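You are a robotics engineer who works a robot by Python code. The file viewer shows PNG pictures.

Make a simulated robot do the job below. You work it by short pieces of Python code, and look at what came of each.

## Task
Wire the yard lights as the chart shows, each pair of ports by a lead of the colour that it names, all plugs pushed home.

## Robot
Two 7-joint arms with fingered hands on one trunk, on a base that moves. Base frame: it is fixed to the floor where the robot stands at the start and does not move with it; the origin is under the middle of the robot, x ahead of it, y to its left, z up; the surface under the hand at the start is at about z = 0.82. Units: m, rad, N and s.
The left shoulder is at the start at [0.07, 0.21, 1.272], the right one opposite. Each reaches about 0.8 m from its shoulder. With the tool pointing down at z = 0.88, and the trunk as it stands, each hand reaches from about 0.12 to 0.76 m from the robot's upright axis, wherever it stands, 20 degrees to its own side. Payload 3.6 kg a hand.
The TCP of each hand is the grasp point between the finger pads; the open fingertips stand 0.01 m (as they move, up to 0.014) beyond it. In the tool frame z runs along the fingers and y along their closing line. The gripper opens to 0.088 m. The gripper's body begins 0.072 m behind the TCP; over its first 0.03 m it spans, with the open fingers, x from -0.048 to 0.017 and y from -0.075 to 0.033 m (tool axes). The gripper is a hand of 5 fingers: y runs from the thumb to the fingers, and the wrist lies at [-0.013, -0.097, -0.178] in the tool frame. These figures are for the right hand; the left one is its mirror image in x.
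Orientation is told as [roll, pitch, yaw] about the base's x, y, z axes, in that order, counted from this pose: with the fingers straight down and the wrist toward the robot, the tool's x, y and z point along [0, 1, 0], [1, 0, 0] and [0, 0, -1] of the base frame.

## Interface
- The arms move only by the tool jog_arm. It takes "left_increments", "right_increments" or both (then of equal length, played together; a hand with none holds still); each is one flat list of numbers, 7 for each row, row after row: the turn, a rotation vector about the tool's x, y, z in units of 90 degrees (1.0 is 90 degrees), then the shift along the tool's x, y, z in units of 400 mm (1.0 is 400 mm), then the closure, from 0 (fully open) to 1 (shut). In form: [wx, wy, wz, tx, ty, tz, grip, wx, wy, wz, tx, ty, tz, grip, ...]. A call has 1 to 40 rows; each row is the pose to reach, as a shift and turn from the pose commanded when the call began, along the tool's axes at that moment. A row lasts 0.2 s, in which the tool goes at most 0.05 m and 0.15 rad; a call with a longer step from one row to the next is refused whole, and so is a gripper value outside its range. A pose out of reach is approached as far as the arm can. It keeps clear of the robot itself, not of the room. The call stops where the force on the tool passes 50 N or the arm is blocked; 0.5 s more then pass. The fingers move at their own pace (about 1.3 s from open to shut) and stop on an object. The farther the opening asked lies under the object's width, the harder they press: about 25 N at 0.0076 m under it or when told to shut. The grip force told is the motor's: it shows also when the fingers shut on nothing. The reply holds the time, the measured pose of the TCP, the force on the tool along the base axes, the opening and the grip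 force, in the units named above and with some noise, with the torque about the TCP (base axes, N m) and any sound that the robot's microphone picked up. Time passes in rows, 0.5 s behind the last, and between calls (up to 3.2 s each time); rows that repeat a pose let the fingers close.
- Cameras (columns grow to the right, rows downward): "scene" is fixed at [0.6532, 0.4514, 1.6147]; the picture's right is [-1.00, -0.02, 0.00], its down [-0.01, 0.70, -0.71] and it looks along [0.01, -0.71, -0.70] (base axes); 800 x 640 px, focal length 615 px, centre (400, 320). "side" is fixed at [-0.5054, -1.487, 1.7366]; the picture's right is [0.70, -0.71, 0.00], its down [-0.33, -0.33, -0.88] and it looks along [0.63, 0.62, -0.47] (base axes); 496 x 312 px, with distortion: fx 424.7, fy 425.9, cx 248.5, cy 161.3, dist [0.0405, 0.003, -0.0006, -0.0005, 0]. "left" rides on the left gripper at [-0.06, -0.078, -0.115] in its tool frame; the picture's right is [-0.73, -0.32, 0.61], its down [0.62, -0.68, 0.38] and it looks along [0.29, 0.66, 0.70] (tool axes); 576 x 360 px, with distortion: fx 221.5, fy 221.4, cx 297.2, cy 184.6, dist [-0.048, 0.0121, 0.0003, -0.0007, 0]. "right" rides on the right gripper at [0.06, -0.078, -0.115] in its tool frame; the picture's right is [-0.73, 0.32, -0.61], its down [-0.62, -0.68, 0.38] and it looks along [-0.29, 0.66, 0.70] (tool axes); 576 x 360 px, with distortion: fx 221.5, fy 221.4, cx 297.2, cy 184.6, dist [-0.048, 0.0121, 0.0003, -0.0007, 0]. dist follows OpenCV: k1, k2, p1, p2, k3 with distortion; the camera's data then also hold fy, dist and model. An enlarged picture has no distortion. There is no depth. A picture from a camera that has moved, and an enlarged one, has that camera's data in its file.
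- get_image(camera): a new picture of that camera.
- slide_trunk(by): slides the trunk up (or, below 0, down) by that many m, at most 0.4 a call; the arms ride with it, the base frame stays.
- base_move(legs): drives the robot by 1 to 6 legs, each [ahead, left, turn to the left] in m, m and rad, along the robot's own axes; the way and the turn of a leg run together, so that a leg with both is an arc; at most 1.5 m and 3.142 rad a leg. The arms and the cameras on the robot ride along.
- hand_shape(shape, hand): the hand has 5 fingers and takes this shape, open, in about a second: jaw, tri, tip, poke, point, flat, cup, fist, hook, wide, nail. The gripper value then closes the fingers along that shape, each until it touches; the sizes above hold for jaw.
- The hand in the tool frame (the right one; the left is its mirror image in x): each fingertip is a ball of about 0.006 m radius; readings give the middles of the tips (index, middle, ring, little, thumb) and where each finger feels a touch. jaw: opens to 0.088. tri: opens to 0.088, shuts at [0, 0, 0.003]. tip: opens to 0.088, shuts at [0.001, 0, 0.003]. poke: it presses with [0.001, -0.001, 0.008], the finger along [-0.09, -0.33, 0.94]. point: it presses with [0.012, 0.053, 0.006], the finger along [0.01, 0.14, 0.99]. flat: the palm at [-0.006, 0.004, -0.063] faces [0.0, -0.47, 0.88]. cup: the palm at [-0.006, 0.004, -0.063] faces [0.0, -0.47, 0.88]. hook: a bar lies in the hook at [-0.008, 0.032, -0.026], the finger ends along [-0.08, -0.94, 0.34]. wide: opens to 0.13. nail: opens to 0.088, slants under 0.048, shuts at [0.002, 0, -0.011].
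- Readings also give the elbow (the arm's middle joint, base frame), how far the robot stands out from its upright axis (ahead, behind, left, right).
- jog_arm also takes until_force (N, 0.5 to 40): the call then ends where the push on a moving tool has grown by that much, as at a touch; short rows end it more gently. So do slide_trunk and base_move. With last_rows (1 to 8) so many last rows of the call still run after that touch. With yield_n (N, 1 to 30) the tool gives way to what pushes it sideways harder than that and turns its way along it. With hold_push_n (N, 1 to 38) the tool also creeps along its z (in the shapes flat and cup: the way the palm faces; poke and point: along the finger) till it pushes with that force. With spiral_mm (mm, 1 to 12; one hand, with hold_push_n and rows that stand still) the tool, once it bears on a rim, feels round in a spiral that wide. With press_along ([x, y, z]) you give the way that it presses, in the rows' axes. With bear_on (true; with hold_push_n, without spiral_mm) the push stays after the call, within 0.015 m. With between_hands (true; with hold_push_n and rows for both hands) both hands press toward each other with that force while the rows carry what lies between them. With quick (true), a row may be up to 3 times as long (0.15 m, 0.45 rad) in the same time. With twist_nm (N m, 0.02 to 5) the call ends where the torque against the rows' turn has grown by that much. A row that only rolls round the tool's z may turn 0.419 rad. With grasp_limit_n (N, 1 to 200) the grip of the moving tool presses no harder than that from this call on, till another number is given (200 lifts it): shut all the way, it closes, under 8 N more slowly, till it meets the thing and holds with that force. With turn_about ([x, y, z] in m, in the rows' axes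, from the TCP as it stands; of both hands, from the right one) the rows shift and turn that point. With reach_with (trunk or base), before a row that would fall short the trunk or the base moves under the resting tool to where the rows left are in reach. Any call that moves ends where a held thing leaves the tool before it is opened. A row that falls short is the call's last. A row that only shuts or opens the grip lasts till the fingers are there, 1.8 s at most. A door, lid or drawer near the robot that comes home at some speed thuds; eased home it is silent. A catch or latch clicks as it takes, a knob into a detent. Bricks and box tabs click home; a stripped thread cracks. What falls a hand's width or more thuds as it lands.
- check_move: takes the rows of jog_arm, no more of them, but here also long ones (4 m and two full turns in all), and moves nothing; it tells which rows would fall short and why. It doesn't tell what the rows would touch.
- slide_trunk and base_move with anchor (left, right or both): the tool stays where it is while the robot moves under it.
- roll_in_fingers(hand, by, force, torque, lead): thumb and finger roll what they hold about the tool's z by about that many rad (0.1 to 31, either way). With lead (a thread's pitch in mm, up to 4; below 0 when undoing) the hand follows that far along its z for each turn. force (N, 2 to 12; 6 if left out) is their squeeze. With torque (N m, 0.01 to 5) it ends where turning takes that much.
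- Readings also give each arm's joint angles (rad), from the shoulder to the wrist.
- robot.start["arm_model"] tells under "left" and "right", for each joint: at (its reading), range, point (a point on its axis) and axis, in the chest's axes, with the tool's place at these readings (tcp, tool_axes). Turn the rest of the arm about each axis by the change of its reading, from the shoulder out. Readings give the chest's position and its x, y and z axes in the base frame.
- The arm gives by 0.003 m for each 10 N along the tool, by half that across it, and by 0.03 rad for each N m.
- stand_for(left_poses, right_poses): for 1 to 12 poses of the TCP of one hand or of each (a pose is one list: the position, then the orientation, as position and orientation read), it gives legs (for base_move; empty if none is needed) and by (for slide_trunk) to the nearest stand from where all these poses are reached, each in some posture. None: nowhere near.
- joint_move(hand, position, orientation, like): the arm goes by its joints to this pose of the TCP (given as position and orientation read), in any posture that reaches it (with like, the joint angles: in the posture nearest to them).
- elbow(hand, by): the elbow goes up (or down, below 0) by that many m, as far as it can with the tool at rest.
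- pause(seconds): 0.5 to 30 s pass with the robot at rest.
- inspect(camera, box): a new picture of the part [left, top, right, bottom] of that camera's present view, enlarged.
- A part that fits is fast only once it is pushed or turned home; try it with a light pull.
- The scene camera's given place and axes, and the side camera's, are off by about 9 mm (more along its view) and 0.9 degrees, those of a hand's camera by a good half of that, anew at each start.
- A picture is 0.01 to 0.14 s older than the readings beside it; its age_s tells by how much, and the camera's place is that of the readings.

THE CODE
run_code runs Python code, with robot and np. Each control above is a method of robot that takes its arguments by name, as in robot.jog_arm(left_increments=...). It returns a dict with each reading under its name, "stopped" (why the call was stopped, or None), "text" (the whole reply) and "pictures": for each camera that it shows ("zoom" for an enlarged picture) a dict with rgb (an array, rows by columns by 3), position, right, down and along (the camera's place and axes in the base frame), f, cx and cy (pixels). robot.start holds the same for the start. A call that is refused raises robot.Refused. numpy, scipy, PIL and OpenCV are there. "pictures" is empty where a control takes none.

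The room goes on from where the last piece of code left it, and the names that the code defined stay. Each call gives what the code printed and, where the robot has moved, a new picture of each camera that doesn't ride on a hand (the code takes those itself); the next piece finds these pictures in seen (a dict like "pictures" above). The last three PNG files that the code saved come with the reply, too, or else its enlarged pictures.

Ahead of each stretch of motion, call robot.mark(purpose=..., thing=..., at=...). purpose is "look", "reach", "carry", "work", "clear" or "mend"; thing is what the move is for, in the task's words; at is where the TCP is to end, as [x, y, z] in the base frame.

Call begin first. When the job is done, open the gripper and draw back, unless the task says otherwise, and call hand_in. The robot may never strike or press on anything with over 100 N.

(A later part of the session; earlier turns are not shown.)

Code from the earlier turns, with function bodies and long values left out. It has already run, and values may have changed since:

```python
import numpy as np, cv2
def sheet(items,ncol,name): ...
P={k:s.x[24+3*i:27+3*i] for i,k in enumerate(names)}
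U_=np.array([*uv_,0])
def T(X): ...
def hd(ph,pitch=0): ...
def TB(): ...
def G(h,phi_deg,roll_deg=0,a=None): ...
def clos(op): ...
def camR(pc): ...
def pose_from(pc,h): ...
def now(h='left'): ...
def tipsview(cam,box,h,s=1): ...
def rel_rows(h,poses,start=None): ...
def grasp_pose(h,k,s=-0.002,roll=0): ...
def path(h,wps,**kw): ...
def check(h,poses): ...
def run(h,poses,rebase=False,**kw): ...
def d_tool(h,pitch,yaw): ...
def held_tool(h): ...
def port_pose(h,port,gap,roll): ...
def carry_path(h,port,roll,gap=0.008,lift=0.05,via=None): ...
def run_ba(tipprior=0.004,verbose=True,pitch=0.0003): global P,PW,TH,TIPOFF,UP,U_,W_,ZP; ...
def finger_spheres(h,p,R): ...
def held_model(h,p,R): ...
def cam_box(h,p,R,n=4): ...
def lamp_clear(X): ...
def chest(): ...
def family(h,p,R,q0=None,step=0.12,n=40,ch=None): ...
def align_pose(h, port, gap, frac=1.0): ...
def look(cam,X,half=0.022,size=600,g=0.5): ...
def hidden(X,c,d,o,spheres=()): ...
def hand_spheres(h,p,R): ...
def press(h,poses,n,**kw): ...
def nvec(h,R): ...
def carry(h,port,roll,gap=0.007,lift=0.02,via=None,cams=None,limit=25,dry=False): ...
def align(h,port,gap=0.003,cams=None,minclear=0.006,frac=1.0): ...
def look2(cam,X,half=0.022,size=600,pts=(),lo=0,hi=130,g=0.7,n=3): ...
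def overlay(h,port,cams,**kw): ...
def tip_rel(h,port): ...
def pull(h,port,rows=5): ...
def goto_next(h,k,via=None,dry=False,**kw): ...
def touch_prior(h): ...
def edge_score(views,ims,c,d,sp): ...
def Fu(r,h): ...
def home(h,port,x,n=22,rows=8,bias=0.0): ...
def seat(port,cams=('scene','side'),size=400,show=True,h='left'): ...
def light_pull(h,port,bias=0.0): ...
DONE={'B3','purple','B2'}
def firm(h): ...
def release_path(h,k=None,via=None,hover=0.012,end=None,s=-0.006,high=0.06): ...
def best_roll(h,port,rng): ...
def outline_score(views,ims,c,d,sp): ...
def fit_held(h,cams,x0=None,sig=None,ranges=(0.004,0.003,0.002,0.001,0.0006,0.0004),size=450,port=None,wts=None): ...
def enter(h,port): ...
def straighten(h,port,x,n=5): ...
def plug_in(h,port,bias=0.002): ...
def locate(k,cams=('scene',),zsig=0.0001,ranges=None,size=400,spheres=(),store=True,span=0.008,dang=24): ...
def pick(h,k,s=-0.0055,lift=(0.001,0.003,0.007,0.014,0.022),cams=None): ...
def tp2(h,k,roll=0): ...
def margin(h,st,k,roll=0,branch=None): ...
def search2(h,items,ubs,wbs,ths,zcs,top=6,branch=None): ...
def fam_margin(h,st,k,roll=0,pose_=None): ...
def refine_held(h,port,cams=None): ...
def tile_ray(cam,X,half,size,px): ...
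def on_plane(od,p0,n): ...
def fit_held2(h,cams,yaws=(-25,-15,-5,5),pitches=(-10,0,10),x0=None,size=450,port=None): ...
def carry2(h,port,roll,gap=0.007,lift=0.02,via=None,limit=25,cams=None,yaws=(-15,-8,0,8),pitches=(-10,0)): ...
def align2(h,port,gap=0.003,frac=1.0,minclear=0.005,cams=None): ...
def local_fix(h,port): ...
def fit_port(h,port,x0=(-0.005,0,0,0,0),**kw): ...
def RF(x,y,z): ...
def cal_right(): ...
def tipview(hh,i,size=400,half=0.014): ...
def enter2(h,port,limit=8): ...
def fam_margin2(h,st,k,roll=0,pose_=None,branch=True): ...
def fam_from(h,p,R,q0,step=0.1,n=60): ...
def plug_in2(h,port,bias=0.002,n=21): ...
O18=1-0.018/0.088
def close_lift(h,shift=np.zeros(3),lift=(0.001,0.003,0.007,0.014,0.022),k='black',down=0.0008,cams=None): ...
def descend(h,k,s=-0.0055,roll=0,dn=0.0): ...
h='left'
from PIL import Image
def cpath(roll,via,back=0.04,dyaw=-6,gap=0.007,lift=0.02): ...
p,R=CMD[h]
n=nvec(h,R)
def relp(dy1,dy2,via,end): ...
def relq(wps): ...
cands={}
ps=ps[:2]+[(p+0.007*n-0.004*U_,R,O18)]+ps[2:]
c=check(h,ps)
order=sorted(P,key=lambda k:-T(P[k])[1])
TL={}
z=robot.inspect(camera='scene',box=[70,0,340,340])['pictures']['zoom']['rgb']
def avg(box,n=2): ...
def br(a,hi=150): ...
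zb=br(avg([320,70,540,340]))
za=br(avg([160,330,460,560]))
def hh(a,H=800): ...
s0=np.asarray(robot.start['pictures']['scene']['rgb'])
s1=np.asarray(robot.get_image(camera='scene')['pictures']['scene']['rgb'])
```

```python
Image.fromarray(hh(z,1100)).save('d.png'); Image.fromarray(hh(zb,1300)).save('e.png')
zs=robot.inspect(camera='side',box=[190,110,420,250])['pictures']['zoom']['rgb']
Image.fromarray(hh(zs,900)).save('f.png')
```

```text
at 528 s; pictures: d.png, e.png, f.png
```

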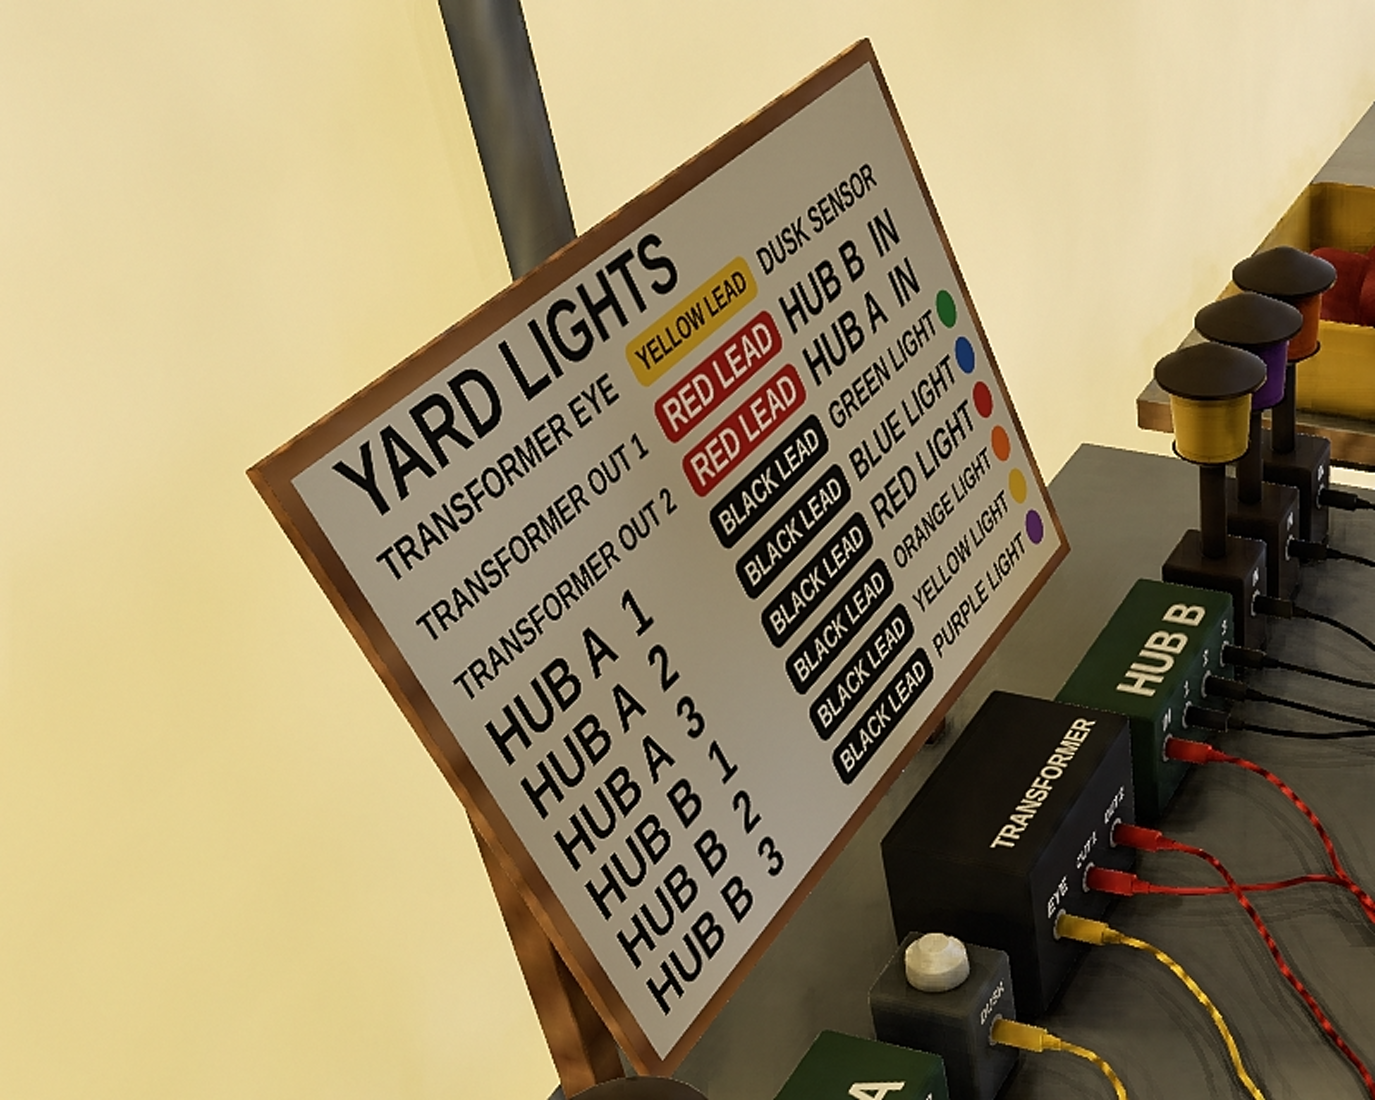

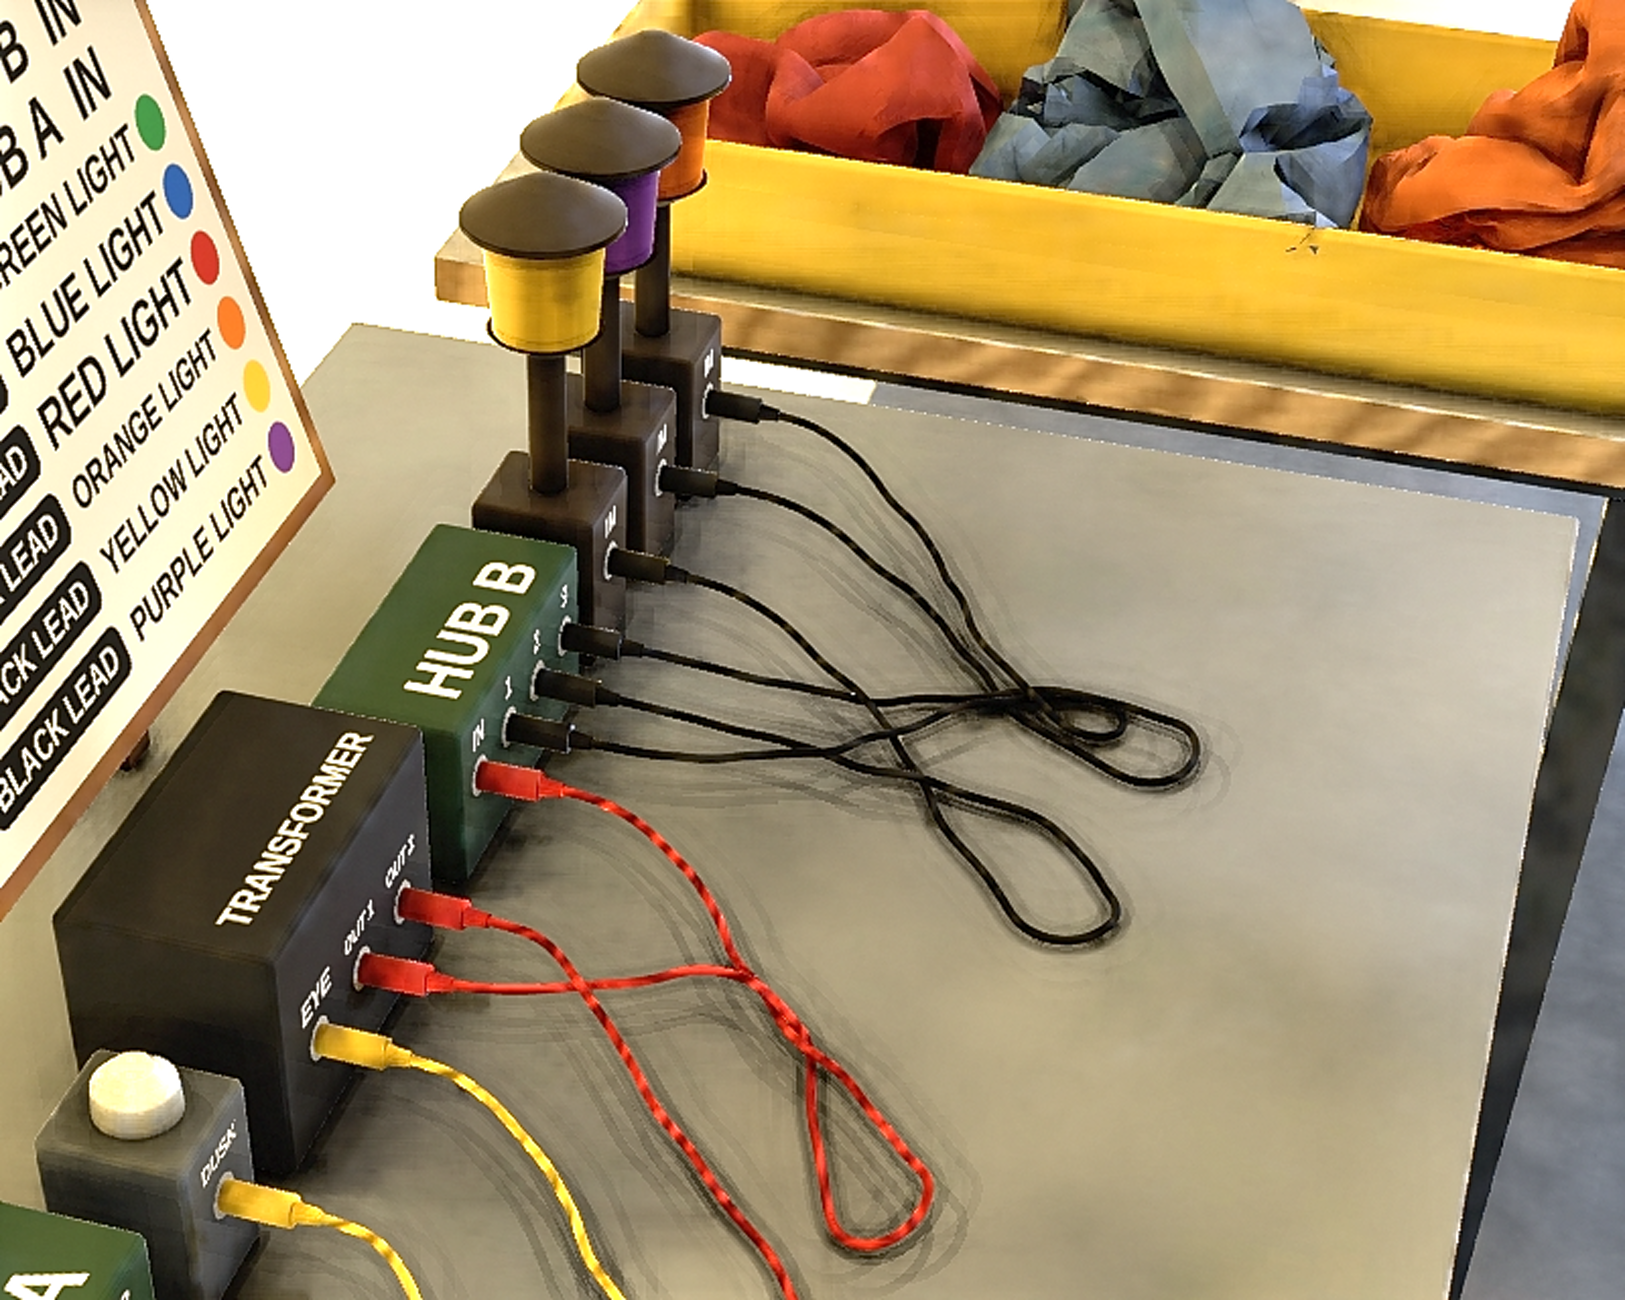

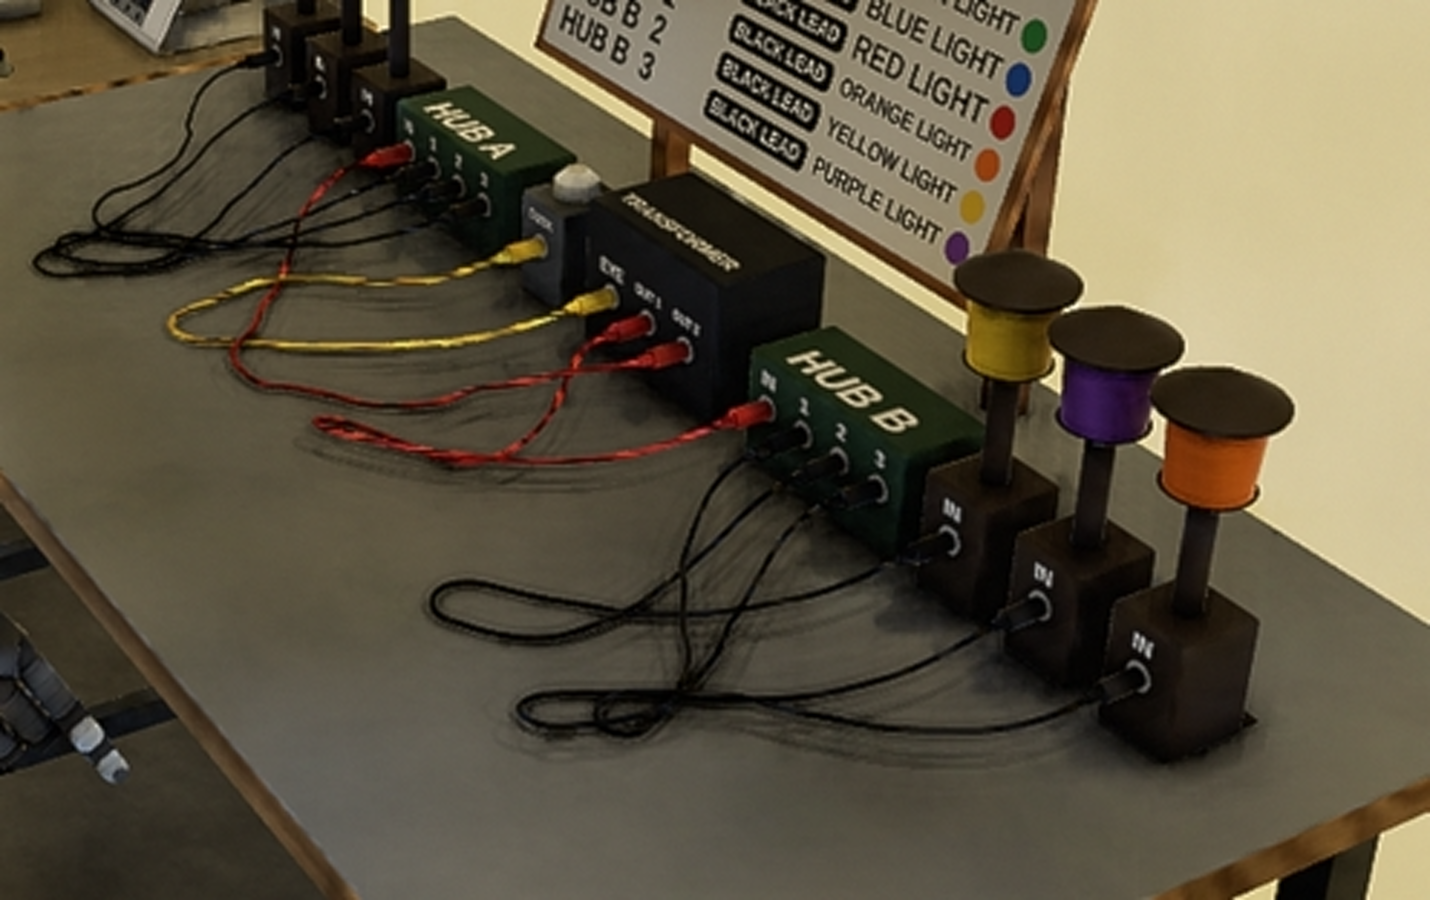

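Request:
hand_in()

```text
Handed in.
```

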